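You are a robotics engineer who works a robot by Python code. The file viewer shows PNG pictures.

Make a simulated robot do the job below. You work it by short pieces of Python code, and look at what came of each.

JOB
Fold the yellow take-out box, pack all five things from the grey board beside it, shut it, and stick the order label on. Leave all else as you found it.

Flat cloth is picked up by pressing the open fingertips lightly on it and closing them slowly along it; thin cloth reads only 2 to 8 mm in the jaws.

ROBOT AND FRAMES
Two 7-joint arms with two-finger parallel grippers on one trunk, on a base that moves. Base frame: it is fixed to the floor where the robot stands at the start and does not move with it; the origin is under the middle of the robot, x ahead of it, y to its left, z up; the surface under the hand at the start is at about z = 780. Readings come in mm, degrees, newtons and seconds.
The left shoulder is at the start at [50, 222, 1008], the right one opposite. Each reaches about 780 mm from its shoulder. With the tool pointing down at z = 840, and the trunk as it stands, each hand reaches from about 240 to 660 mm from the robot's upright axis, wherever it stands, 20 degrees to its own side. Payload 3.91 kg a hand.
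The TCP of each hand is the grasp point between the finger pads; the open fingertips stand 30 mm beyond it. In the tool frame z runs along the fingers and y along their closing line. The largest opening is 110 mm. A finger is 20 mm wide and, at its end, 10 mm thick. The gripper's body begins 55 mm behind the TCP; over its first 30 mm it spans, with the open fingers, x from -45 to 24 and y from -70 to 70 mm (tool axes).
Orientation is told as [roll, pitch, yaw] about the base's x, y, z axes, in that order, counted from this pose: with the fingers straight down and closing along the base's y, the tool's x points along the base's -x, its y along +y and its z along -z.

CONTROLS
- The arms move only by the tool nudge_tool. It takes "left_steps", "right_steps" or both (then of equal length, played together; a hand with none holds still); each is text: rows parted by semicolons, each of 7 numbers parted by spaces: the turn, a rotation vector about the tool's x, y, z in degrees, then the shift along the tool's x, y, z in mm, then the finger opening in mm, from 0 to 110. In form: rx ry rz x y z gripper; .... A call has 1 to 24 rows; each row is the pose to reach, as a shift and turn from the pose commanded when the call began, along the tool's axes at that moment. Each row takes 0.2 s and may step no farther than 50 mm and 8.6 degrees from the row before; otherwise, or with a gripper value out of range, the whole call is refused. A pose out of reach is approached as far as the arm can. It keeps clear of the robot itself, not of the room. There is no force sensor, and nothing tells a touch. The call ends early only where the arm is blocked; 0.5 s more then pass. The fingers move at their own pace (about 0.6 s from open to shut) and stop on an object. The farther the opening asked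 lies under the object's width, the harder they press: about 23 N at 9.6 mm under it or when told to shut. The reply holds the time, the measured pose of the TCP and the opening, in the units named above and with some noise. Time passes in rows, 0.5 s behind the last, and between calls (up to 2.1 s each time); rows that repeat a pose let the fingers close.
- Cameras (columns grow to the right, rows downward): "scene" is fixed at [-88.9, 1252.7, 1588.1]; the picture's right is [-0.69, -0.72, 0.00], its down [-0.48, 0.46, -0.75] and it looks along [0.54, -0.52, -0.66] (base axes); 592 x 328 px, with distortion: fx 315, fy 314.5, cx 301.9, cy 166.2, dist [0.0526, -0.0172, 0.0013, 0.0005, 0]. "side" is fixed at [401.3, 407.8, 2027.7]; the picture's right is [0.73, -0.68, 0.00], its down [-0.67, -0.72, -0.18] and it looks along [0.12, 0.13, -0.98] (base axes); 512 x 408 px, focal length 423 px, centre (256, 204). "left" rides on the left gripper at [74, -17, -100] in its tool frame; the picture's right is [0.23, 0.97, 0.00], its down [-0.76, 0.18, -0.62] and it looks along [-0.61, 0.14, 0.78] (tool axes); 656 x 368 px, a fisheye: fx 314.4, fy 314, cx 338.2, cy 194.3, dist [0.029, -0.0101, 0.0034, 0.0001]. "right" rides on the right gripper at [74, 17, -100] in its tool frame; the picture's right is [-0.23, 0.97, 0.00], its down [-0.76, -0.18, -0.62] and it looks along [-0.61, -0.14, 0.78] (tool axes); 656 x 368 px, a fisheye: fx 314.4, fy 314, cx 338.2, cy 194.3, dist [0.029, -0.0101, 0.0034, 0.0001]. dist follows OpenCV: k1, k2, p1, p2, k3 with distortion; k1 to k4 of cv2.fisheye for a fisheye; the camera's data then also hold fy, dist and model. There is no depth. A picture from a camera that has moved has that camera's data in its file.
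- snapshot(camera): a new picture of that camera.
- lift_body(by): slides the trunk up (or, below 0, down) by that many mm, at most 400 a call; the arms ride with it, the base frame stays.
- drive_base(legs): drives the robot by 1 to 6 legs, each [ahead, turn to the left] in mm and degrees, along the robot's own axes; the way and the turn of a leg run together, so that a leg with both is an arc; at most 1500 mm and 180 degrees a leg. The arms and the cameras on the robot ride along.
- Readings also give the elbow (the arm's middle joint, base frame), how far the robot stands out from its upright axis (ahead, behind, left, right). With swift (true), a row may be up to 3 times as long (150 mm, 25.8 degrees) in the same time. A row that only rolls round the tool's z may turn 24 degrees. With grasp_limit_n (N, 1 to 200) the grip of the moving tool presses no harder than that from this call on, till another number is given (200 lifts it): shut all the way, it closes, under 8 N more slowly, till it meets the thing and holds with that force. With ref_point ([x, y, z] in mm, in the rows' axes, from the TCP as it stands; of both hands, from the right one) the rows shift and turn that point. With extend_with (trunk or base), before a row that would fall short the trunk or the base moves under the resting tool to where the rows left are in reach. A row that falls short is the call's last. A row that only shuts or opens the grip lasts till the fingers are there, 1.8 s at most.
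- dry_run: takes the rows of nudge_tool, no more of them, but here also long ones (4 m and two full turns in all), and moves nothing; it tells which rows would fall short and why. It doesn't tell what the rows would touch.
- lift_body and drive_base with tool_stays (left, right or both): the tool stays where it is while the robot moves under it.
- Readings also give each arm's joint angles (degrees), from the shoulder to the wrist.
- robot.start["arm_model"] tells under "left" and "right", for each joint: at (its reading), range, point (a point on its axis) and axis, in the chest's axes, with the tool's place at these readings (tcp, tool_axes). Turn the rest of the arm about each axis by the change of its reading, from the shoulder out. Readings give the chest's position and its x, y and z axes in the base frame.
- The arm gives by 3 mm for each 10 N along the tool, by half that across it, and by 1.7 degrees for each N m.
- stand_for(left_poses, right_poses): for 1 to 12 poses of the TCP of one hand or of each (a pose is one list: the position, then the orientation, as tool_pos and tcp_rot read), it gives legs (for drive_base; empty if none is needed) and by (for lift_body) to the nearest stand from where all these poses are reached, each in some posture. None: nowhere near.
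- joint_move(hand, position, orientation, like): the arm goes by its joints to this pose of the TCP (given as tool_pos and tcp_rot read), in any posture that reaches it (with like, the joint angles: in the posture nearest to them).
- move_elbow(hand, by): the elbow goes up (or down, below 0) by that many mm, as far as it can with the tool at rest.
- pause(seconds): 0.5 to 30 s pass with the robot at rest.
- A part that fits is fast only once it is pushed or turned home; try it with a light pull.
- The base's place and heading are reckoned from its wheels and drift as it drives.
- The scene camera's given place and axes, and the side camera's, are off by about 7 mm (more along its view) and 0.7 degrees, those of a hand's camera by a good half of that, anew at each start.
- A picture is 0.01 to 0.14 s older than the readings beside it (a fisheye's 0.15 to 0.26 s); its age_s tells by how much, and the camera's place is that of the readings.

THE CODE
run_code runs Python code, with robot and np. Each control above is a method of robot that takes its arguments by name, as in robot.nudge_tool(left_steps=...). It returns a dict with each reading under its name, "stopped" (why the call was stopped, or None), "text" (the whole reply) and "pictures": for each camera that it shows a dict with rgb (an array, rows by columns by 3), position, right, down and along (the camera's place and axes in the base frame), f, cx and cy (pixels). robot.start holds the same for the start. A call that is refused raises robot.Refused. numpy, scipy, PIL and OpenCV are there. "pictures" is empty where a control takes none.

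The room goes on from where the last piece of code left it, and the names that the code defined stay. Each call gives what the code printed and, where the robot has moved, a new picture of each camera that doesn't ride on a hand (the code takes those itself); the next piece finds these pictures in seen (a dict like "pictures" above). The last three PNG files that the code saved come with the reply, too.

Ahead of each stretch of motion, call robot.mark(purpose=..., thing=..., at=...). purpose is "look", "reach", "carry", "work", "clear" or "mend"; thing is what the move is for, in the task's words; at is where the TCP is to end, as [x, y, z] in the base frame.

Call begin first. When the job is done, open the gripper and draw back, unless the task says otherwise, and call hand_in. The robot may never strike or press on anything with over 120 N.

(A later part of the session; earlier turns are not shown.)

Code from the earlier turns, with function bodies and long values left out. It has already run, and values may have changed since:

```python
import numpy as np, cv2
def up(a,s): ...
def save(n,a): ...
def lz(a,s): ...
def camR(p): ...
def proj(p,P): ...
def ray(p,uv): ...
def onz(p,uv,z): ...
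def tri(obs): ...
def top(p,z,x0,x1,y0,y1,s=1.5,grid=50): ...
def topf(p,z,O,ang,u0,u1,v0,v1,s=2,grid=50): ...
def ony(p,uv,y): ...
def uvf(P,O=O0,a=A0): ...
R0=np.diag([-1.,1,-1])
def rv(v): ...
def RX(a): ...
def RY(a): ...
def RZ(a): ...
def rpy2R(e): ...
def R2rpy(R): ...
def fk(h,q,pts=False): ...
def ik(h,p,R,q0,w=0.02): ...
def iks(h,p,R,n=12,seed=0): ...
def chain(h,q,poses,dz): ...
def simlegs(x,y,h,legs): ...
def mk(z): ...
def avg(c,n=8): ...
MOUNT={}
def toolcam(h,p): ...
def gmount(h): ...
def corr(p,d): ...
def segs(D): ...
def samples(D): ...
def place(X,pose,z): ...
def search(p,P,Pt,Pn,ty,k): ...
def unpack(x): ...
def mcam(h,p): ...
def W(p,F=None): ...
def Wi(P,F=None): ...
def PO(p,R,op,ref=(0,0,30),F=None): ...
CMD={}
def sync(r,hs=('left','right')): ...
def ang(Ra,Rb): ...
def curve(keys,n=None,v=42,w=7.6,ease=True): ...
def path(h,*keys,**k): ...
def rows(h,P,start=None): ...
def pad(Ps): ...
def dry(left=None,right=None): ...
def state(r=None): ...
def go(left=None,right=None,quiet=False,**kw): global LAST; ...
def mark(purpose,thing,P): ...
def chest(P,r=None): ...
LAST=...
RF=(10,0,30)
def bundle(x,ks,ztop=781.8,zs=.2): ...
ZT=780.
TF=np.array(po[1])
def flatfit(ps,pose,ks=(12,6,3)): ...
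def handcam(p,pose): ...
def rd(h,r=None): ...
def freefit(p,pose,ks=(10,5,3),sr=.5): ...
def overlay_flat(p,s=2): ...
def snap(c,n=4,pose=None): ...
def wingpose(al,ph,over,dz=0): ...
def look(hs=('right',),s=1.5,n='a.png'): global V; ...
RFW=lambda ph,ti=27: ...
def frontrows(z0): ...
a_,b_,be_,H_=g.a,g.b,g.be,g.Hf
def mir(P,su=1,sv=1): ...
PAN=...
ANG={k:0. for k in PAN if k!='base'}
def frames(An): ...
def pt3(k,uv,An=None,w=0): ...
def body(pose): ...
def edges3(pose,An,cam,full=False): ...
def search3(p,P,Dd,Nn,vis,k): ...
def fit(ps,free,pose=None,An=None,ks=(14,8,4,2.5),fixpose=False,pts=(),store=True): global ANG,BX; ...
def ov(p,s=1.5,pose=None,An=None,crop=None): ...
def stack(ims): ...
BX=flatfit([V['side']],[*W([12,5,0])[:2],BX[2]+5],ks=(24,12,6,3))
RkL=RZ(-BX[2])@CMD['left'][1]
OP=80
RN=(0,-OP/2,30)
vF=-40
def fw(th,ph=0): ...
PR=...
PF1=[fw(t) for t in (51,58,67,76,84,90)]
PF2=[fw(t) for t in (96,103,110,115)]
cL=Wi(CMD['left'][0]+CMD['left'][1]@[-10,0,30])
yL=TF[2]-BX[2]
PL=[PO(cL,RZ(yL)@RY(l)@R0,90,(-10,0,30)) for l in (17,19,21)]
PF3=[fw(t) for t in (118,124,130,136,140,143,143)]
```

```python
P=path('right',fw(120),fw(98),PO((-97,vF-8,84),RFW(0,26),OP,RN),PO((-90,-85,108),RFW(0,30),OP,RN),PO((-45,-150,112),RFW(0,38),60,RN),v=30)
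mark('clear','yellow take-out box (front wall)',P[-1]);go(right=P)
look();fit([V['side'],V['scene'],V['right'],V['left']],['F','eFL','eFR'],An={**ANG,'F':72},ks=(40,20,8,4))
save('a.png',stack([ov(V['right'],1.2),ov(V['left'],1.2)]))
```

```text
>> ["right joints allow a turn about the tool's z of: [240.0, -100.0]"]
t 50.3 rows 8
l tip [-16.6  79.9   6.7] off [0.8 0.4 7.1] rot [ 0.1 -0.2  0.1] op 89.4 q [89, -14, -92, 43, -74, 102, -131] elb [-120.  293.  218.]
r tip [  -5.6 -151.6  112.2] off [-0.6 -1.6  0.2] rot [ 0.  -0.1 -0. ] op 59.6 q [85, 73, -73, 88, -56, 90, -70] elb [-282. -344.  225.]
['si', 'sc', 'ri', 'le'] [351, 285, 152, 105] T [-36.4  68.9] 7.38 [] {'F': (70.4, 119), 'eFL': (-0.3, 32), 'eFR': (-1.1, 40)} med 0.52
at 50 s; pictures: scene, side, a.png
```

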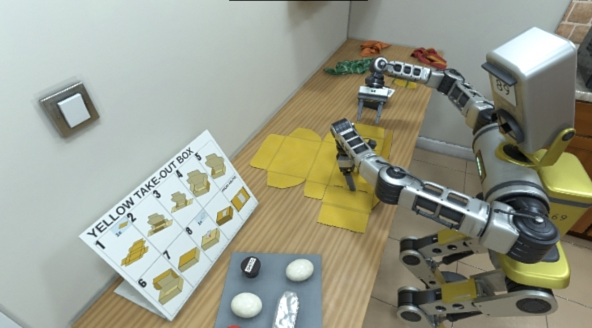

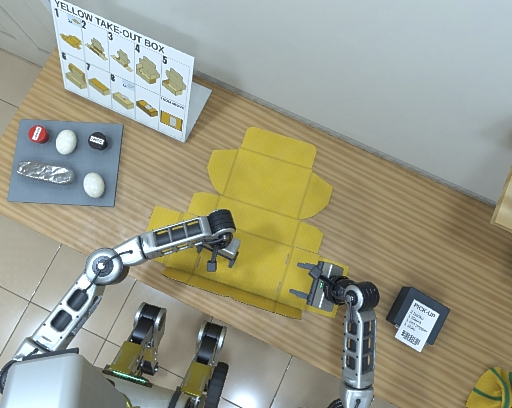

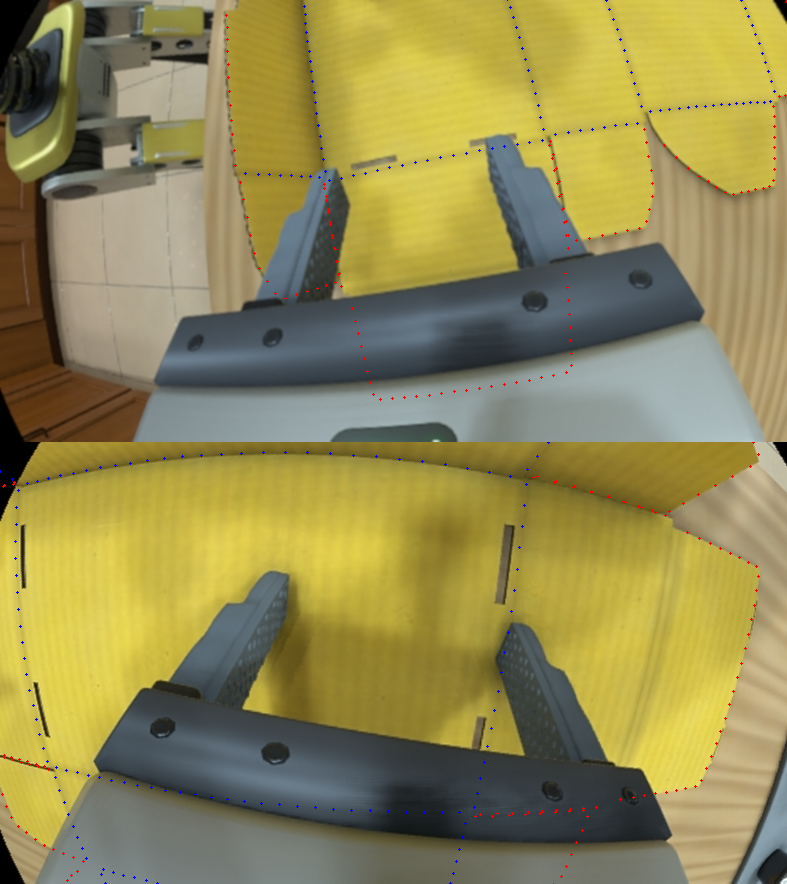

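```python
SP={}
for k,(pa,hp,ax,poly,fr) in PAN.items():
    poly=np.array(poly,np.float32);lo,hi=poly.min(0),poly.max(0)
    G=[(u,v) for u in np.arange(lo[0],hi[0],6) for v in np.arange(lo[1],hi[1],6) if cv2.pointPolygonTest(poly,(float(u),float(v)),False)>0]
    for p,q in zip(poly,np.roll(poly,-1,0)): G+=[tuple(p+(q-p)*t) for t in np.linspace(0,1,int(np.linalg.norm(q-p)/3)+2)]
    SP[k]=np.c_[np.array(G),np.zeros(len(G))]
def sdbox(X,lo,hi):
    lo,hi=np.array(lo,float),np.array(hi,float);q=np.abs(X-(lo+hi)/2)-(hi-lo)/2
    return np.linalg.norm(np.maximum(q,0),axis=1)+np.minimum(q.max(1),0)
def parts(h,w):
    sg=1 if h=='right' else -1;yb=max(56,w/2+15);o={}
    for n,s in (('f+',1),('f-',-1)):
        o[n+'tip']=([-10,min(s*w/2,s*(w/2+10)),2],[10,max(s*w/2,s*(w/2+10)),30]);o[n]=([-10,min(s*w/2,s*(w/2+13.5)),-55],[10,max(s*w/2,s*(w/2+13.5)),2])
    o['body']=([-45,-yb,-100],[24,yb,-55]);o['wrist']=([-42,-42,-235],[42,42,-100]);o['cam']=([40,sg*19-22,-135],[104,sg*19+22,-92]);return o
def clear(h,P,An=None,pose=None,lim=6,skip=()):
    Rb,tb=body(BX if pose is None else pose);T=frames({**ANG,**(An or {})});out=[]
    for n,(lo,hi) in parts(h,P[2]).items():
        best=(99,'')
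        for k,(R,t) in T.items():
            if k in skip: continue
            X=((SP[k]@R.T+t)@Rb.T+tb-P[0])@P[1];d=sdbox(X,lo,hi).min()-.8
            if d<best[0]: best=(d,k)
        if best[0]<lim: out.append('%s/%s %.0f'%(n,best[1],best[0]))
        c=np.array([[x,y,z] for x in (lo[0],hi[0]) for y in (lo[1],hi[1]) for z in (lo[2],hi[2])])@P[1].T+P[0];z=c[:,2].min()-ZT
        if z<lim: out.append('%s/table %.0f'%(n,z))
    return out
def hh(PL_,PR_):
    best=(999,'')
    for n,(lo,hi) in parts('left',PL_[2]).items():
        G=np.array([[x,y,z] for x in np.linspace(lo[0],hi[0],5) for y in np.linspace(lo[1],hi[1],7) for z in np.linspace(lo[2],hi[2],6)])@PL_[1].T+PL_[0];X=(G-PR_[0])@PR_[1]
        for m,(l2,h2) in parts('right',PR_[2]).items():
            d=sdbox(X,l2,h2).min()
            if d<best[0]: best=(round(float(d)),n+'/'+m)
    return best
def FT_(u,v,yaw): return np.r_[W([u,v,0],TF)[:2],TF[2]+yaw]
BT=FT_(-80,80,-5)
RLP=lambda lean: RY(-lean)@RZ(90)@R0
vL=15
Lg=PO((-a_-1,vL,3.5),RLP(0),64)
PL=path('left',PO((-25,78,45),RZ(8)@RY(12)@R0,85),PO((-60,50,105),RZ(55)@R0,70),PO((-90,22,100),RLP(3),66),PO((-88,vL,55),RLP(2),64),PO((-a_-5,vL,4),RLP(0),64))
def RS(incl,bey,roll=0): return RZ(bey)@RX(90-incl)@RZ(-90)@R0@RZ(roll)
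Rhi=PO((185,-225,75),RS(30,-5),0,F=BT)
PR=path('right',PO((90,-190,110),RS(40,-3),25),Rhi,n=len(PL))
for i,(l,r_) in enumerate(zip(PL,PR)): print(i,clear('left',l),clear('right',r_),hh(l,r_))
dry(PL,PR)
```

```text
0 ['f+tip/SL 6', 'f-tip/base 6'] [] (160, 'body/f+tip')
1 [] [] (171, 'body/f-tip')
2 [] [] (177, 'body/f-tip')
3 [] [] (184, 'body/f-tip')
4 [] [] (191, 'body/f-tip')
5 [] [] (196, 'body/f-tip')
6 [] [] (202, 'f-/f-tip')
7 [] [] (208, 'body/f-tip')
8 [] [] (212, 'body/f-tip')
9 [] [] (216, 'body/f-tip')
10 [] [] (220, 'body/f-tip')
11 [] [] (216, 'cam/body')
12 [] [] (212, 'cam/body')
13 [] [] (210, 'cam/body')
14 [] [] (211, 'cam/body')
15 [] [] (213, 'cam/body')
16 [] [] (214, 'cam/body')
17 [] [] (204, 'cam/body')
18 [] [] (201, 'cam/f-tip')
19 ['f+tip/table 4', 'f-tip/base 2', 'f-tip/table 4'] [] (199, 'cam/f-tip')
dry 20 every row is in reach
at 50 s; pictures: scene, side
```

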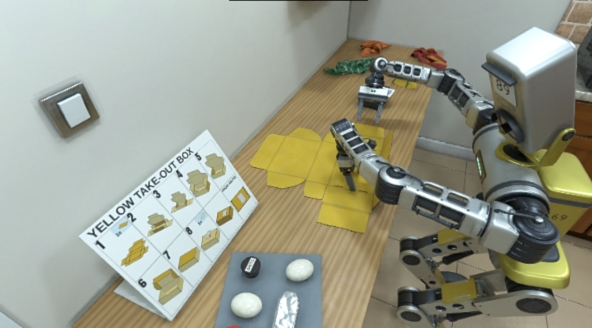

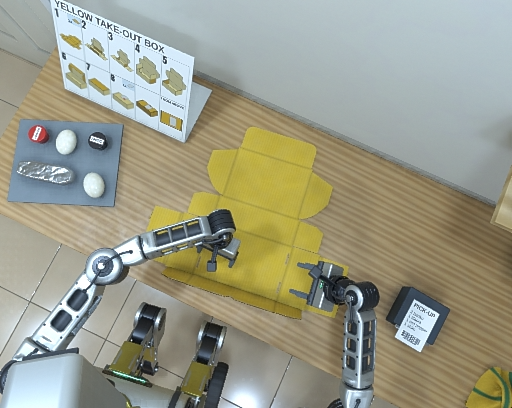

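```python
PL=path('left',PO((-25,78,45),RZ(8)@RY(12)@R0,85),PO((-60,50,105),RZ(55)@R0,70),PO((-90,22,100),RLP(3),66),PO((-88,vL,55),RLP(2),64),PO((-a_-5,vL,6),RLP(0),64))
PL+=[PO((-a_-2,vL,5),RLP(0),25),PO((-a_,vL,2),RLP(0),0),PO((-a_,vL,1.5),RLP(0),0),PO((-a_,vL,1.5),RLP(0),0)]
mark('reach','yellow take-out box (front wall)',PL[-1]);go(PL,PR)
look();fit([V['side'],V['scene'],V['right'],V['left']],['F'],An={**ANG,'F':90},ks=(30,16,8,4))
save('a.png',stack([ov(V['right'],1.2),ov(V['left'],1.2)]))
```

```text
>> ["left joints allow a turn about the tool's z of: [160.0, -180.0]", "right joints allow a turn about the tool's z of: [270.0, -80.0]"]
t 55.3 rows 24
l tip [-83.   15.3   5.1] off [-1.6  0.2  3.6] rot [0.2 0.  0. ] op 2.6 q [99, -14, -100, 76, -78, 80, -4] elb [-123.  297.  270.]
r tip [  91.5 -242.4   75.9] off [0.7 0.5 1. ] rot [-0.2 -0.1 -0.1] op 0.0 q [74, 62, -67, 43, -41, 91, -91] elb [-234. -316.  193.]
['si', 'sc', 'ri', 'le'] [331, 321, 167, 54] T [-36.8  68.7] 7.38 [] {'F': (91.0, 42)} med 0.61
at 55 s; pictures: scene, side, a.png
```

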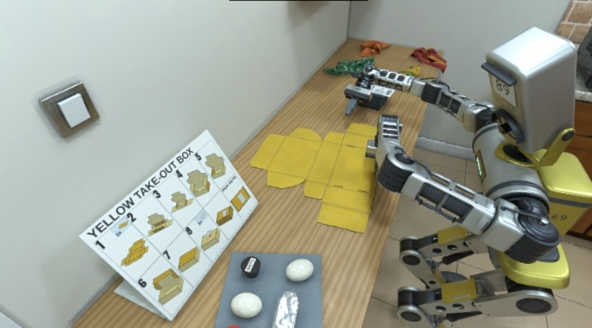

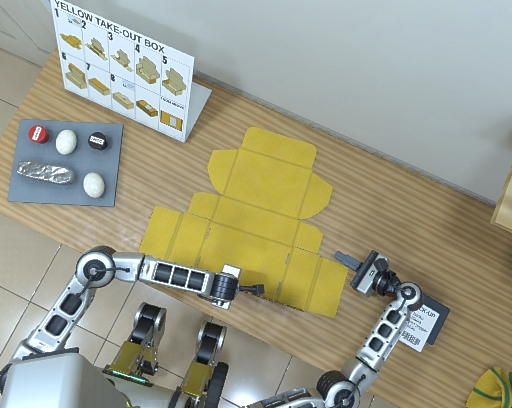

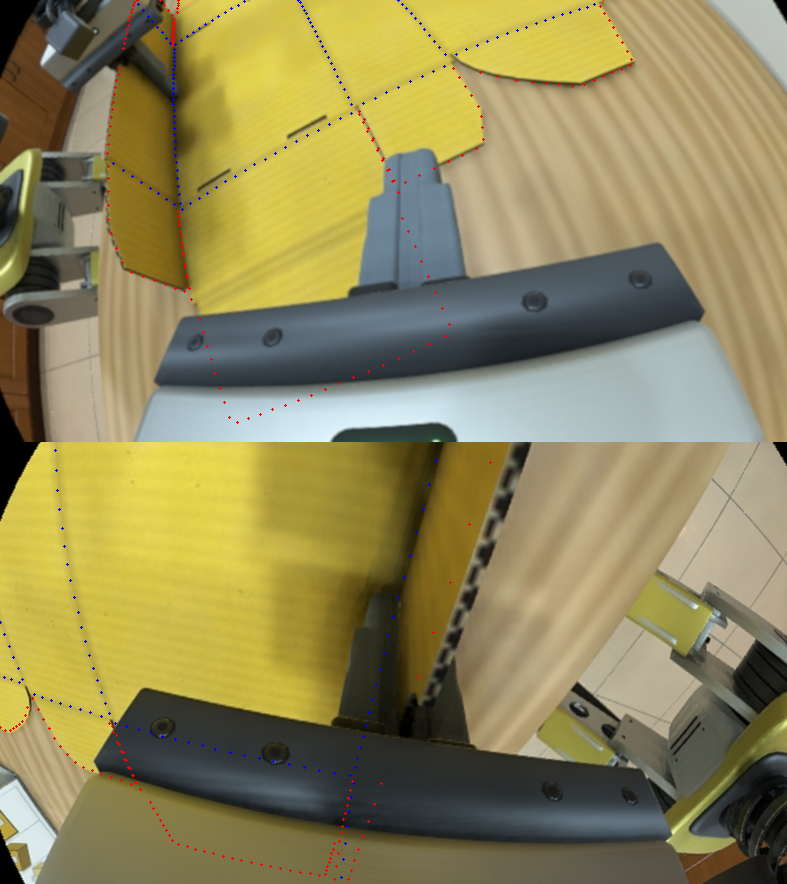

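```python
q=V['left']
for a,b2 in [((505,470),(523,470)),((463,580),(482,580)),((443,630),(460,630))]:
    X=[Wi(onz(q,np.array([u[0],u[1]-442])/1.2,ZT+85)[0]) for u in (a,b2)];print(np.round(X,1).tolist())
save('a.png',topf(q,ZT+85,BX[:2],BX[2],-95,-70,-80,0,12,5))
```

```text
[[-81.2, -53.9, 85.0], [-83.5, -54.8, 85.0]]
[[-80.7, -36.8, 85.0], [-83.4, -37.6, 85.0]]
[[-80.3, -27.8, 85.0], [-83.0, -28.4, 85.0]]
at 55 s; pictures: a.png
```

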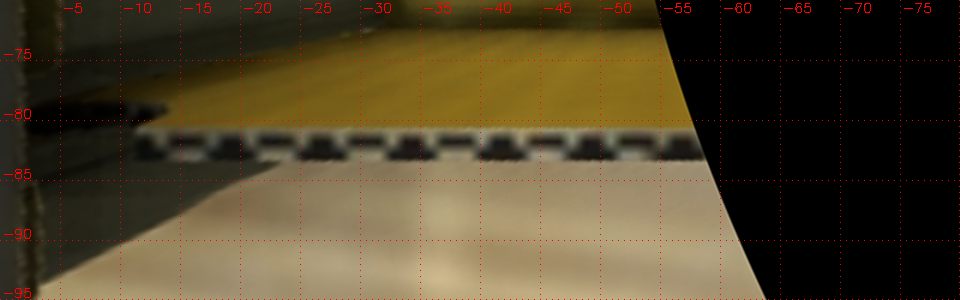

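```python
TH=2.8;ZT=779.5
def relpose(h): return (Wi(CMD[h][0]),RZ(-BX[2])@CMD[h][1],CMD[h][2])
def held(G,F,roll=0,lift=0,vp=202):
    Rr=RX(-roll);o=np.array([0,vp,0.]);return PO(o+Rr@(G[0]-o)+[0,0,lift],Rr@G[1],G[2],(0,0,0),F)
def bpose(F,roll,vp=202): return np.r_[F,vp*np.sin(np.radians(roll)),-roll,0]
GL=relpose('left')
PL=path('left',held(GL,BX+.15*(BT-BX),0,5),held(GL,BT+.1*(BX-BT),1.5,6),held(GL,BT,6.5,4),v=14,w=2.5)
Rin=PO((196,-205,13),RS(27,-2),0,F=BT)
PR=[CMD['right']]*(len(PL)-4)+path('right',Rin,n=6)
print(len(PL),clear('right',Rin,pose=bpose(BT,6.5),lim=15))
dry(PL,PR)
mark('work','yellow take-out box (square it up and tip it)',PL[-1]);go(PL,PR)
look();b6,_=fit([V['side'],V['scene'],V['right']],['B','lid','SL','eBL','wL'],pose=bpose(BT,6.5),An={**ANG,'F':90},ks=(30,16,8,4),store=False)
save('a.png',stack([ov(V['right'],1.2,b6,_),ov(V['scene'],3,b6,_,crop=(230,90,450,250))]))
```

```text
8 ['f+tip/table 4', 'f-tip/table 4', 'body/table 11']
dry 10 every row is in reach
>> ["left joints allow a turn about the tool's z of: [160.0, -210.0]", "right joints allow a turn about the tool's z of: [280.0, -70.0]"]
t 57.9 rows 10
l tip [-117.3   50.6   27.7] off [-0.2  0.1  0.6] rot [0.3 0.  0.1] op 2.6 q [102, -1, -97, 96, -78, 75, -9] elb [-113.  360.  285.]
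r tip [ 105.  -225.6   12.7] off [-1.  -0.1 -0.2] rot [-0.2 -0.1  0.1] op 0.0 q [70, 50, -67, 24, -41, 95, -103] elb [-187. -280.  163.]
['si', 'sc', 'ri'] [317, 298, 136] T [-79.6  81.4] -5.03 [23.6 -6.4  1.6] {'B': (0.7, 64), 'lid': (0.2, 53), 'SL': (3.0, 37), 'eBL': (0.7, 40), 'wL': (1.7, 67)} med 0.51
at 58 s; pictures: scene, side, a.png
```

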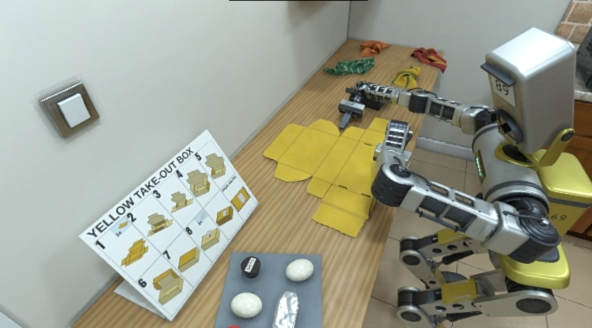

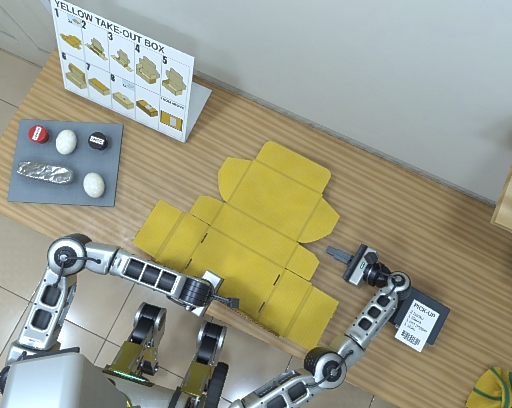

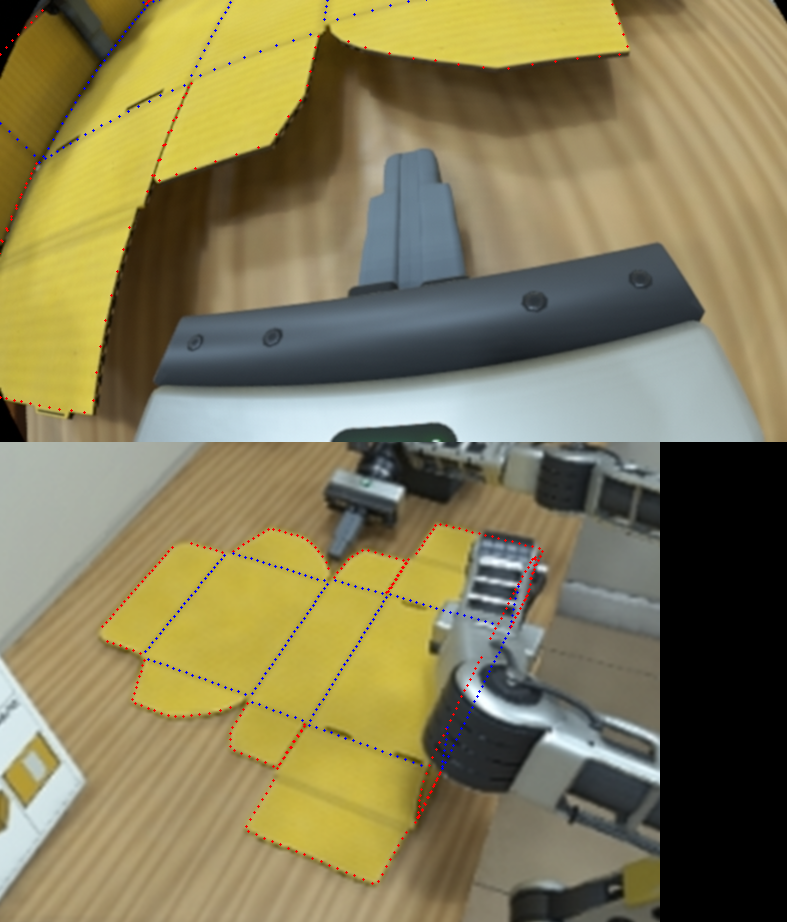

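```python
BX=b6[:3].copy();ANG.update(F=90,eFL=0,eFR=0)
def support(R,d,w=0):
    c=np.array([[x,y,0] for x in(-10,10) for y in(-w/2-9,w/2+9)]);return ((c@R.T)@d).max()
def bw(th,s,v,incl,bey,off=0):
    t=np.radians(th);es=np.array([np.cos(t),0,np.sin(t)]);eo=np.array([np.sin(t),0,-np.cos(t)]);R=RS(incl,bey)
    return PO(np.array([a_,v,TH/2])+s*es+(TH/2+support(R,-eo)+off)*eo,R,0)
KB=[(16,112,-123,24,0),(30,110,-120,17,1),(48,106,-116,8,6),(62,98,-113,4,11),(76,82,-112,4,14),(90,71,-111,9,15),(103,68,-109,20,15),(116,68,-106,33,13),(128,68,-103,45,10)]
for k in KB: print(k,Wi(bw(*k)[0]+bw(*k)[1]@[0,0,30]).round(),clear('right',bw(*k),{'B':k[0]},lim=5))
Rin2=PO((195,-128,14),RS(26,-1),0)
print(clear('right',Rin2,pose=bpose(BX,3)),clear('right',PO((195,-160,13),RS(27,-2),0),pose=b6))
PR=path('right',PO((195,-160,13),RS(27,-2),0),Rin2,*[bw(*k) for k in KB],v=24,w=6.5)
print(len(PR));dry(right=PR)
for l in (0,20):
    Pl=PO((-a_,vL,2),RLP(l),0)
    print(l,[(th,clear('left',Pl,{'B':th,'F':90-l},skip=('F','base'),lim=0)) for th in (110,116,122,128,134)])
```

```text
(16, 112, -123, 24, 0) [ 193. -123.   20.] ['f+tip/wR -5', 'f+/wR -6', 'f-tip/wR -5', 'f-/wR -6']
(30, 110, -120, 17, 1) [ 184. -120.   44.] ['f+tip/wR -0', 'f+/wR -7', 'f-tip/wR -3', 'f-/wR -7', 'body/wR 2']
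(48, 106, -116, 8, 6) [ 163. -116.   70.] ['f-tip/wR -0', 'f-/wR -2']
(62, 98, -113, 4, 11) [ 140. -113.   81.] ['f-tip/wR 0', 'f-/wR 1', 'body/eBR 4']
(76, 82, -112, 4, 14) [ 113. -112.   78.] ['f-tip/lid 1', 'f-/wR 3', 'body/eBR 2']
(90, 71, -111, 9, 15) [  92. -111.   72.] ['f-tip/B -0', 'f-/eBR 4', 'body/eBR 1']
(103, 68, -109, 20, 15) [  77. -109.   70.] ['f-tip/B 0', 'body/eBR 4']
(116, 68, -106, 33, 13) [  62. -106.   68.] ['f-tip/B 0', 'body/wR 0']
(128, 68, -103, 45, 10) [  49. -103.   62.] ['f-tip/B 1']
['f+tip/wR -3', 'f+tip/table 5', 'f+/wR -2', 'f-tip/wR -5', 'f-tip/table 5', 'f-/wR -3'] ['f+tip/table 4', 'f-tip/table 4']
16
dry 16 every row is in reach
0 [(110, []), (116, ['wrist/tuck -6']), (122, ['wrist/tuck -27']), (128, ['wrist/tuck -42', 'cam/lid -4']), (134, ['body/lid -10', 'wrist/lid -40', 'cam/lid -20'])]
20 [(110, ['f+tip/table -1']), (116, ['f+tip/table -1']), (122, ['f+tip/table -1']), (128, ['f+tip/table -1']), (134, ['f+tip/table -1', 'wrist/tuck -20'])]
at 58 s; pictures: scene, side
```

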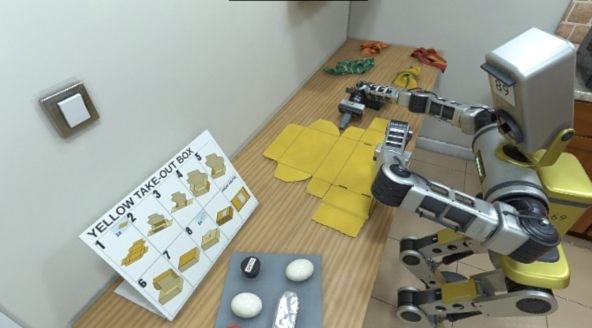

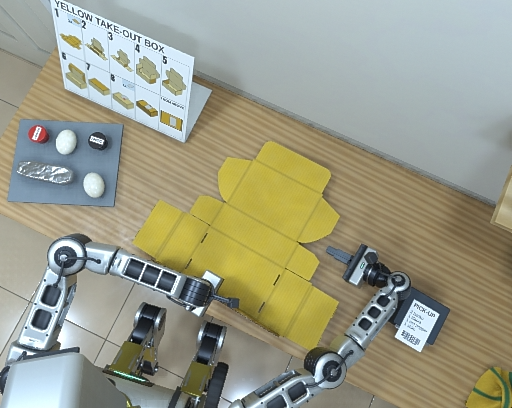

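```python
KB=[(16,112,-123,24,0),(30,110,-120,17,2),(48,106,-117,8,8),(62,99,-115,4,15),(76,82,-115,4,20),(90,71,-114,9,22),(103,68,-112,20,22),(114,68,-108,33,20),(124,68,-104,45,16)]
for k in KB[2:]: print(k,clear('right',bw(*k),{'B':k[0]},lim=6))
PR=path('right',PO((195,-160,13),RS(27,-2),0),Rin2,*[bw(*k) for k in KB[:4]],v=22,w=6)
PL=[CMD['left']]*2+path('left',held(GL,BT,0,-1.5),n=4)
dry(PL,PR)
mark('work','yellow take-out box (raise the back wall)',PR[-1]);go(PL,PR)
look();b6,A6=fit([V['side'],V['scene'],V['right'],V['left']],['B','lid','wR','eBR'],pose=bpose(BX,0),An={**ANG,'B':58,'lid':8},ks=(40,20,8,4),store=False)
save('a.png',stack([ov(V['right'],1.2,b6,A6),ov(V['scene'],3,b6,A6,crop=(230,50,450,250))]))
```

```text
(48, 106, -117, 8, 8) ['f-tip/lid -0', 'f-/wR -1']
(62, 99, -115, 4, 15) ['f-tip/lid -0', 'f-/wR 3']
(76, 82, -115, 4, 20) ['f-tip/lid 0']
(90, 71, -114, 9, 22) ['f-tip/B 1']
(103, 68, -112, 20, 22) ['f-tip/B 0']
(114, 68, -108, 33, 20) ['f-tip/B 1']
(124, 68, -104, 45, 16) ['f-tip/B 0']
dry 10 every row is in reach
>> ["left joints allow a turn about the tool's z of: [160.0, -190.0]", "right joints allow a turn about the tool's z of: [280.0, -80.0]"]
t 60.3 rows 10
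l tip [-85.   14.7   5.5] off [-3.3  1.1  5. ] rot [-0.2  0.7  0.2] op 2.7 q [101, -6, -101, 92, -78, 78, -8] elb [-142.  293.  280.]
r tip [ 142.5 -121.7   85.6] off [ 1.9 -6.9  3.1] rot [ 0.5 -0.1 -0.9] op 0.0 q [64, 48, -60, 38, -24, 103, -99] elb [ -89. -316.  146.]
['si', 'sc', 'ri', 'le'] [290, 298, 140, 10] T [-83.7  84.4] -3.52 [ 19.3   0.2 -10.4] {'B': (35.4, 72), 'lid': (-0.1, 68), 'wR': (0.8, 75), 'eBR': (2.6, 41)} med 0.6
at 61 s; pictures: scene, side, a.png
```

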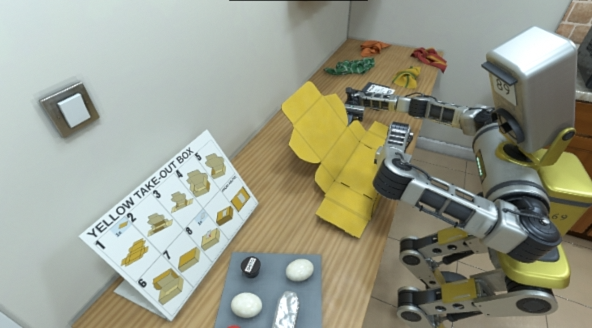

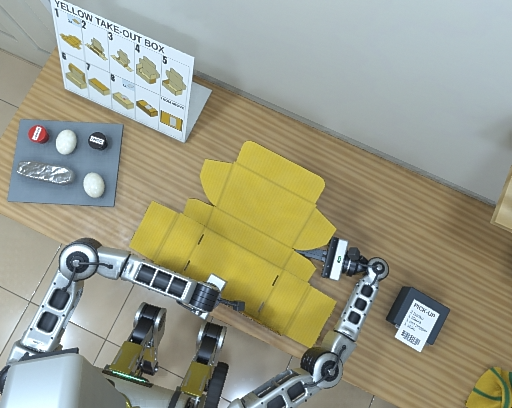

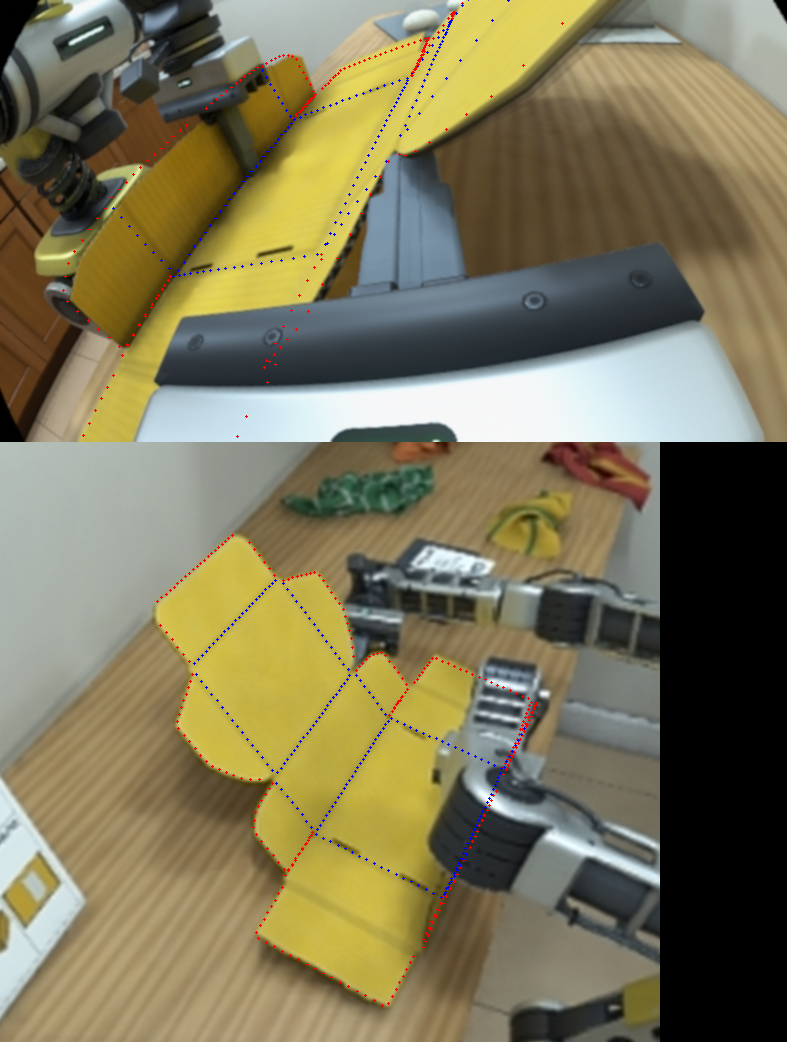

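```python
print(LAST['text'])
p=avg('right',2);m=MOUNT['right'];Rt=camR(p).T@m[1];pt=p['position']-Rt@m[0]
print('cam-derived - cmd',((pt-CMD['right'][0])@RZ(BX[2])).round(1))
print(clear('right',(*rd('right'),0),A6,b6,lim=8))
save('a.png',stack([lz(V['right']['rgb'][60:260,240:440],4),lz(V['side']['rgb'][215:315,270:420],5)]))
```

```text
time_s: 60.3
left_tool_pos: [288.6, 463.3, 815.0]
left_tcp_rot: [0.7, 0.2, 106.4]
left_opening: 2.7
left_joint angles: [101.0, -6.0, -100.7, 92.1, -78.4, 77.8, -7.9]
left_elbow: [156.0, 714.1, 1059.7]
right_tool_pos: [559.8, 369.5, 867.0]
right_tcp_rot: [3.6, 86.4, -56.2]
right_opening: 0.0
right_joint angles: [63.7, 48.2, -60.0, 37.5, -23.8, 103.3, -99.1]
right_elbow: [376.1, 144.6, 925.9]
left joints allow a turn about the tool's z of: [160.0, -190.0]
right joints allow a turn about the tool's z of: [280.0, -80.0]
trunk travel left (down, up): [-250.0, 232.0]
robot x, y, heading: [-47.9, 399.1, 30.4]
stands out: [571.0, 293.0, 293.0, 559.0]
chest position: [-50.4, 395.6, 1007.9]
chest axes: [[0.8648, 0.5022, 0.001], [-0.5022, 0.8648, 0.0001], [-0.0008, -0.0006, 1.0]]
cam-derived - cmd [ 2.6 -6.2  3.1]
['f+tip/wR 2', 'f-tip/eBR -2', 'f-/eBR 2']
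at 61 s; pictures: a.png
```

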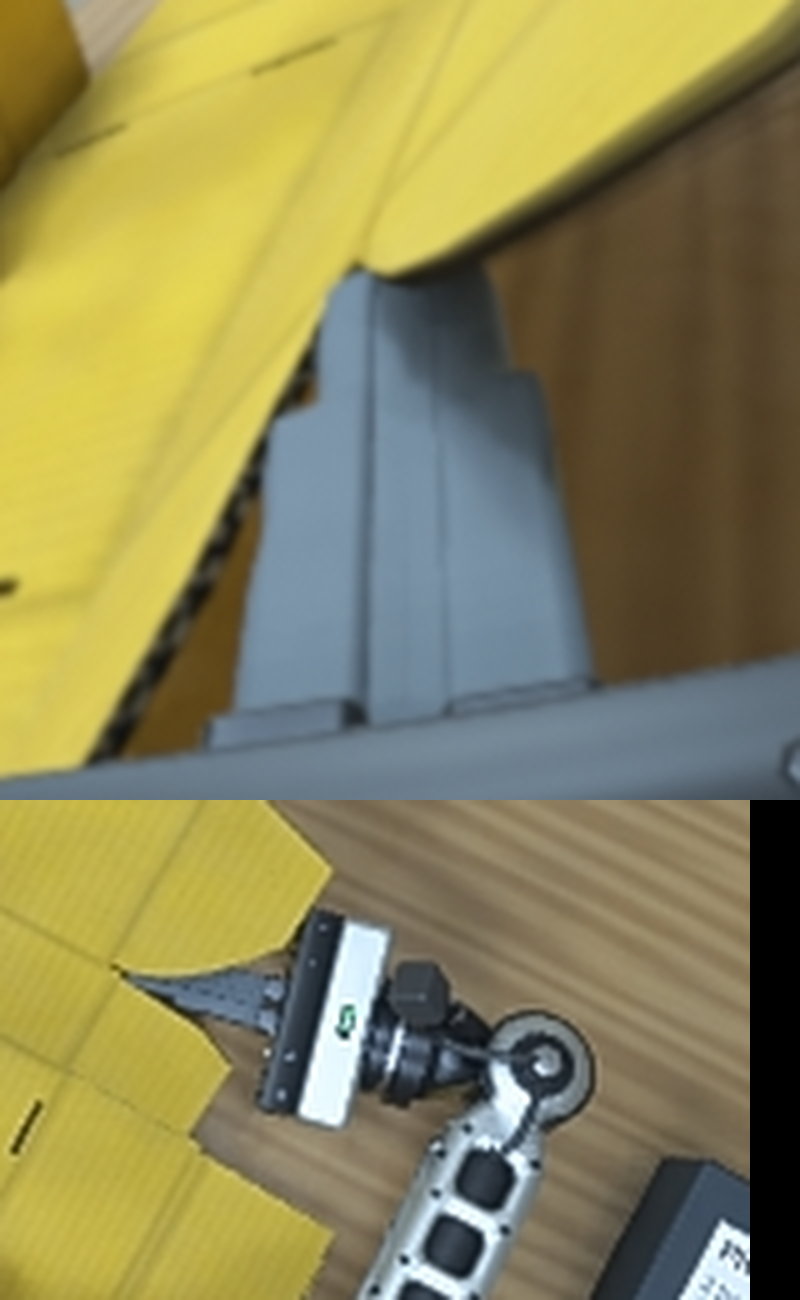

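```python
BX=FT_(-82,83.5,-3.9)
print(Wi(rd('right')[0]+rd('right')[1]@[0,0,30]).round(1),Wi(CMD['right'][0]+CMD['right'][1]@[0,0,30]).round(1))
K2=[(66,80,-128,4,17,-2),(78,76,-127,4,20,-1),(90,72,-123,8,22),(98,69,-113,15,22)]
k0=PO(Wi(CMD['right'][0]+CMD['right'][1]@[0,0,30])+[-3,-6,-3],RZ(-BX[2])@CMD['right'][1],0)
PR=path('right',k0,*[bw(*k) for k in K2],v=12,w=4);print(len(PR))
for k in K2: print(k,clear('right',bw(*k),{'B':k[0]},lim=6))
mark('work','yellow take-out box (raise the back wall)',PR[-1]);go(right=PR)
look();b6,A6=fit([V['side'],V['scene'],V['right'],V['left']],['B','lid','wR','eBR','tuck'],pose=bpose(BX,0),An={**ANG,'B':97,'lid':2},ks=(40,20,8,4),store=False)
save('a.png',stack([ov(V['right'],1.2,b6,A6),ov(V['scene'],3,b6,A6,crop=(230,30,450,250))]))
```

```text
[ 142.6 -126.5   85.6] [ 140.4 -119.7   82.3]
8
(66, 80, -128, 4, 17, -2) ['f-tip/eBR -0', 'f-/eBR 6']
(78, 76, -127, 4, 20, -1) ['f-tip/eBR -0']
(90, 72, -123, 8, 22) ['f-tip/eBR 0']
(98, 69, -113, 15, 22) ['f-tip/B 0']
>> ["right joints allow a turn about the tool's z of: [290.0, -80.0]"]
t 62.5 rows 8
l tip [-80.4  15.    6.2] off [-1.7  1.8  5.7] rot [-0.2  0.3  0.2] op 2.6 q [101, -6, -101, 92, -79, 78, -8] elb [-130.  291.  279.]
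r tip [  82.4 -114.4   73.4] off [ 0.6 -1.4  2.3] rot [ 0.1 -0.3 -0. ] op 0.0 q [61, 58, -61, 62, -30, 98, -96] elb [-121. -359.  154.]
['si', 'sc', 'ri', 'le'] [170, 189, 85, 36] T [-80.6  82.8] -4.13 [ 1.9 -0.   0.3] {'B': (99.0, 45), 'lid': (-1.2, 25), 'wR': (0.3, 39), 'eBR': (0.2, 9), 'tuck': (-0.2, 47)} med 0.67
at 63 s; pictures: scene, side, a.png
```

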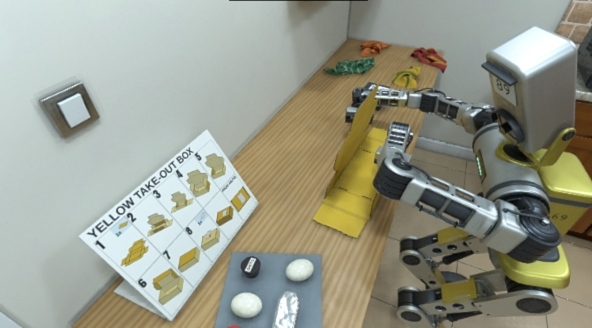

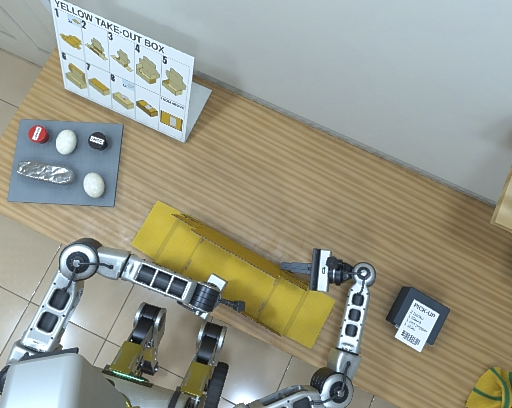

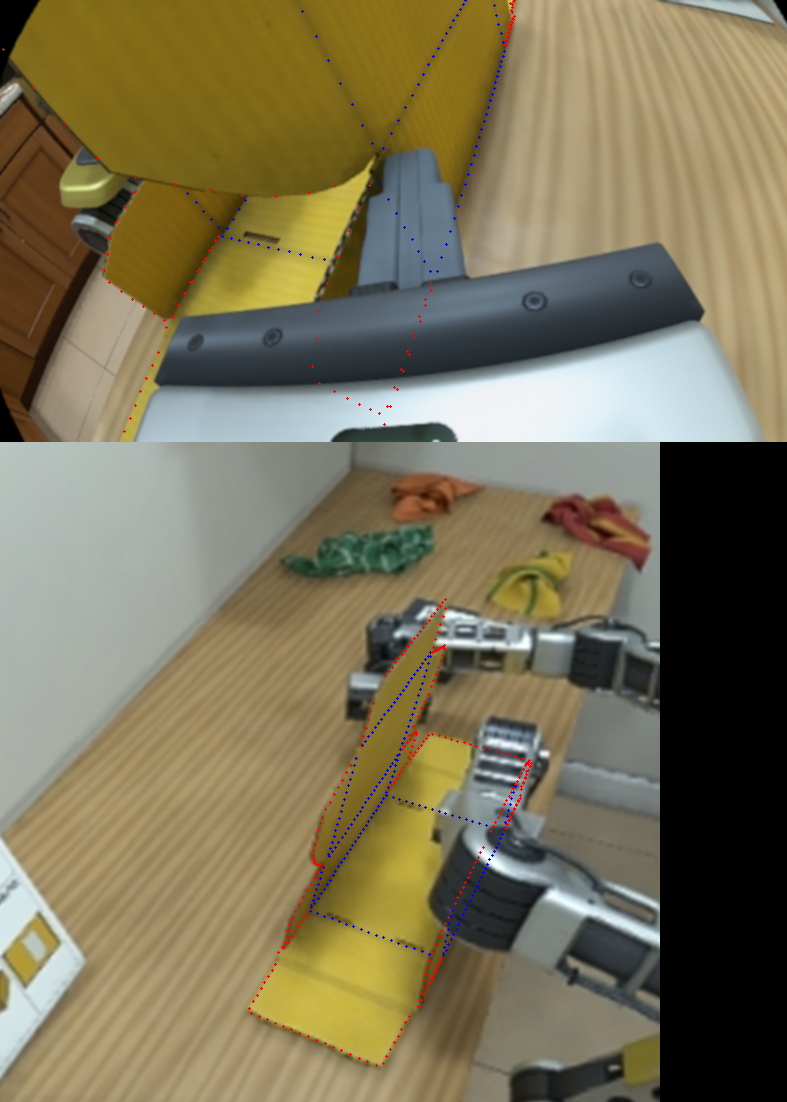

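```python
BX=b6[:3].copy()
K3=[(106,68,-111,23,22),(116,68,-107,35,20),(125,67,-103,46,16)]
PR=path('right',*[bw(*k) for k in K3],n=7)
GL=relpose('left');o=np.array([-a_,vL,3.])
def leanL(l,up=0,op=0):
    Rr=RY(-l);R=Rr@GL[1];return PO(o+Rr@(GL[0]-o)+[0,0,2.5*l/20]-up*R[:,2],R,op,(0,0,0))
PL=path('left',leanL(20),n=6,w=5);PL+=[PL[-1],leanL(20,0,26),leanL(20,3,28)]
Lw=PO((-150,232,125),RLP(10),50)
PL+=curve([PL[-1],leanL(20,45,28),leanL(20,90,30),PO((-140,120,112),RLP(15),40),Lw])
print(len(PL),[c for c in [clear('left',p,{'B':125,'F':70},skip=('F','base'),lim=10) for p in PL[9:]] if c],[clear('left',Lw,{'B':t,'F':70},lim=12) for t in (135,150,160)])
dry(PL,PR)
mark('work','yellow take-out box (crease the back wall)',PR[-1]);go(PL,PR)
look();b6,A6=fit([V['side'],V['scene'],V['right'],V['left']],['B','lid','F','tuck'],An={**ANG,'B':125,'lid':0,'F':70},ks=(40,20,8,4))
save('a.png',stack([ov(V['right'],1.2),ov(V['scene'],3,crop=(260,60,480,250))]))
```

```text
18 [] [[], [], []]
dry 18 every row is in reach
>> ["left joints allow a turn about the tool's z of: [160.0, -190.0]", "right joints allow a turn about the tool's z of: [250.0, -100.0]"]
t 67.0 rows 18
l tip [-150.   232.   124.4] off [ 0.   0.1 -0.6] rot [-0.2  0.  -0.1] op 50.6 q [116, 43, -89, 133, -73, 88, -13] elb [-270.  509.  328.]
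r tip [  52.2 -104.8   63.8] off [ 0.3 -1.9  1.2] rot [ 0.3 -0.2 -0. ] op 0.0 q [70, 70, -66, 93, -54, 81, -73] elb [-154. -398.  198.]
['si', 'sc', 'ri', 'le'] [240, 230, 28, 39] T [-83.4  82.8] -5.66 [] {'B': (120.5, 30), 'lid': (0.7, 32), 'F': (69.1, 14), 'tuck': (-0.8, 83)} med 0.62
at 67 s; pictures: scene, side, a.png
```

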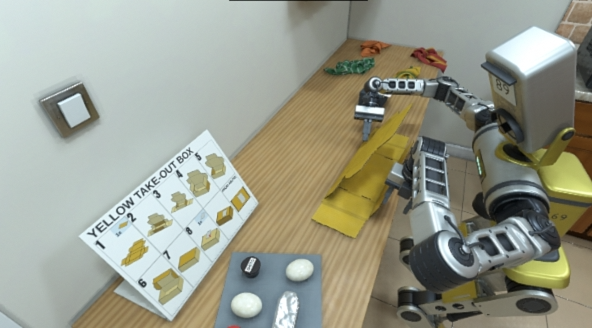

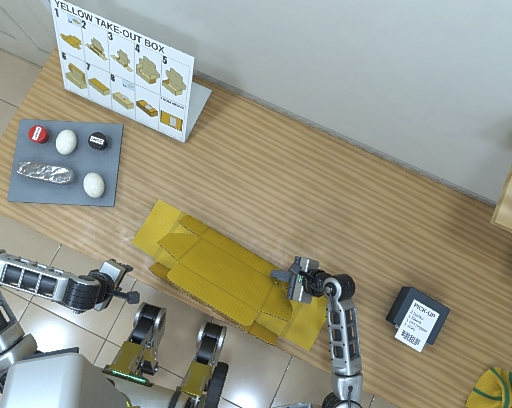

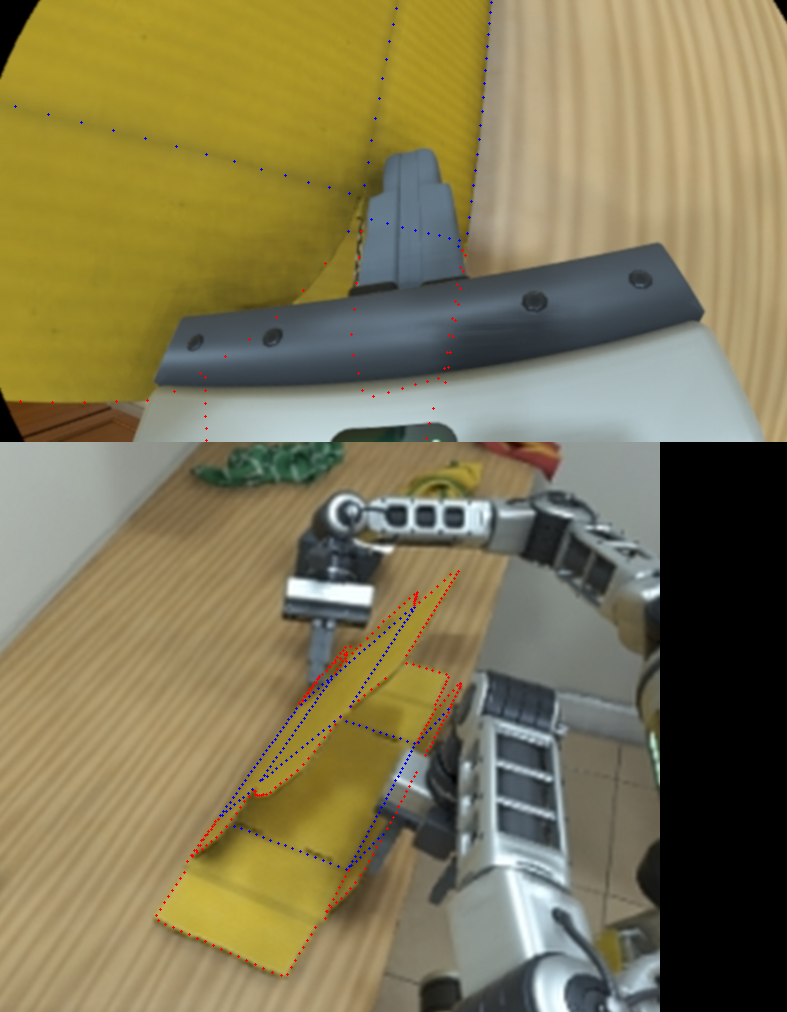

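```python
tp=Wi(CMD['right'][0]+CMD['right'][1]@[0,0,30]);print(tp)
K4=[(130,64,tp[1],52,14),(140,63,tp[1],58,10),(150,62.5,tp[1],63,6)]
print([clear('right',bw(*k),{'B':k[0]},lim=8) for k in K4])
PR=path('right',*[bw(*k) for k in K4],n=6);dry(right=PR)
mark('work','yellow take-out box (crease the back wall)',PR[-1]);go(right=PR)
look();b6,A6=fit([V['side'],V['scene'],V['right'],V['left']],['B','lid','F','tuck'],An={**ANG,'B':148,'lid':1},ks=(40,20,8,4))
save('a.png',stack([ov(V['right'],1.2),ov(V['scene'],3,crop=(260,60,480,250))]))
```

```text
[  57.31266881 -101.28068003   62.50476061]
[['f+tip/B 8', 'f-tip/B 1'], ['f+tip/B 7', 'f-tip/B 1'], ['f+tip/B 6', 'f-tip/B 2']]
dry 6 every row is in reach
>> ["right joints allow a turn about the tool's z of: [220.0, -120.0]"]
t 68.5 rows 6
l tip [-153.5  228.2  124.2] off [-0.1  0.1 -0.8] rot [-0.2 -0.  -0.1] op 50.6 q [116, 43, -89, 133, -74, 88, -13] elb [-280.  502.  328.]
r tip [  34.9 -101.5   47.6] off [ 2.8 -0.3  6.8] rot [ 0.1 -0.4 -0. ] op 0.0 q [74, 74, -69, 110, -73, 78, -46] elb [-151. -409.  209.]
['si', 'sc', 'ri', 'le'] [228, 222, 41, 40] T [-88.8  84.6] -6.8 [] {'B': (139.5, 35), 'lid': (1.4, 50), 'F': (68.0, 2), 'tuck': (-1.4, 86)} med 0.61
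at 69 s; pictures: scene, side, a.png
```

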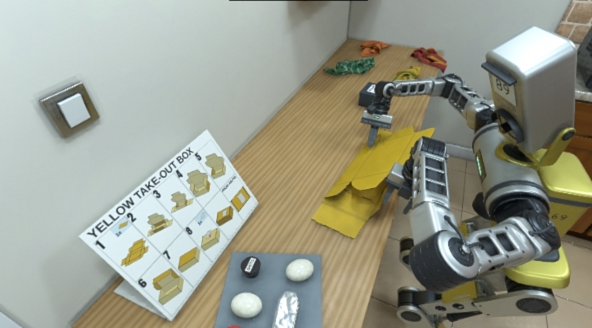

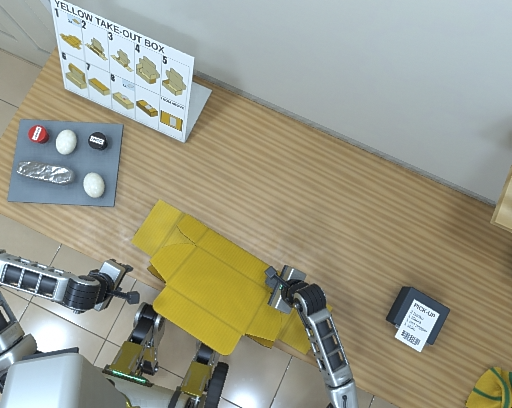

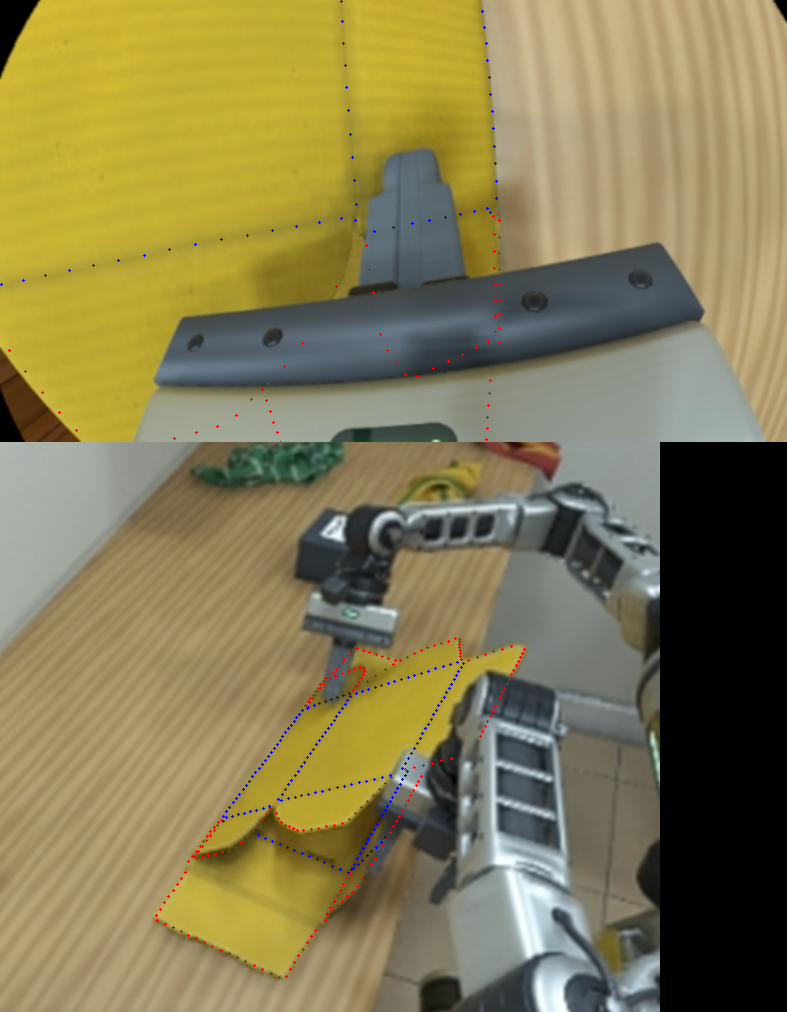

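```python
tp=Wi(rd('right')[0]+rd('right')[1]@[0,0,30]);t=np.radians(139.5);s_now=(tp[0]-a_)*np.cos(t)+(tp[2]-TH/2)*np.sin(t);print(tp,s_now)
vB=tp[1]
PR=path('right',bw(139,s_now,vB,58,10),bw(130,s_now-.5,vB,52,14),bw(121,s_now-1.5,vB,44,18),n=6)
vL=45
def onF(s,v,lean,op,off=0):
    t=np.radians(90-lean);return PO(np.array([-a_,v,TH/2])+s*np.array([-np.cos(t),0,np.sin(t)])+off*np.array([np.sin(t),0,np.cos(t)]),RLP(lean),op)
PL=[CMD['left']]*3+path('left',PO((-138,130,112),RLP(17),42),onF(100,vL+8,21,36),onF(60,vL,21,30),onF(14,vL,21,24))
PL+=[onF(8,vL,21,0),onF(7,vL,21,0),onF(7,vL,21,0)]
pz=lambda P,dz:(P[0]+[0,0,dz],P[1],P[2])
PL+=[pz(PL[-1],-4)]
print(len(PL),[c for c in [clear('left',p,{'B':122,'F':69},lim=4) for p in PL[6:]] if c])
dry(PL,PR)
mark('reach','yellow take-out box (front wall)',PL[-1]);go(PL,PR)
look();b6,A6=fit([V['side'],V['scene'],V['right'],V['left']],['B','lid','F'],An={**ANG,'B':120,'lid':0,'tuck':0},ks=(40,20,8,4))
```

```text
[  42.49847394 -101.97132764   47.59463276] 59.58483159533082
15 [['f+tip/F -1', 'f+/F -1', 'f-tip/F -1', 'f-/F -1'], ['f+tip/F -1', 'f+/F -1', 'f-tip/F -1', 'f-/F -1'], ['f+tip/F -1', 'f+/F -1', 'f-tip/F -1', 'f-/F -1'], ['f+tip/F 1', 'f+tip/table 0', 'f+/F 1', 'f-tip/F -2', 'f-tip/table 4', 'f-/F -2']]
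dry 15 every row is in reach
>> ["left joints allow a turn about the tool's z of: [180.0, -180.0]", "right joints allow a turn about the tool's z of: [250.0, -100.0]"]
t 73.1 rows 15
l tip [-85.7  43.9  14.1] off [-2.4 -0.9 10. ] rot [-0.2 -1.3 -0.6] op 2.8 q [108, 0, -105, 117, -103, 73, 14] elb [-154.  316.  317.]
r tip [  60.1 -103.9   57.6] off [-0.6 -1.9  1.1] rot [-0.2 -0.2 -0.2] op 0.0 q [70, 72, -69, 94, -52, 78, -75] elb [-133. -409.  200.]
['si', 'sc', 'ri', 'le'] [229, 201, 35, 49] T [-87.9  84.2] -7.82 [] {'B': (121.6, 44), 'lid': (-0.3, 46), 'F': (66.1, 13)} med 0.65
at 73 s; pictures: scene, side, a.png
```

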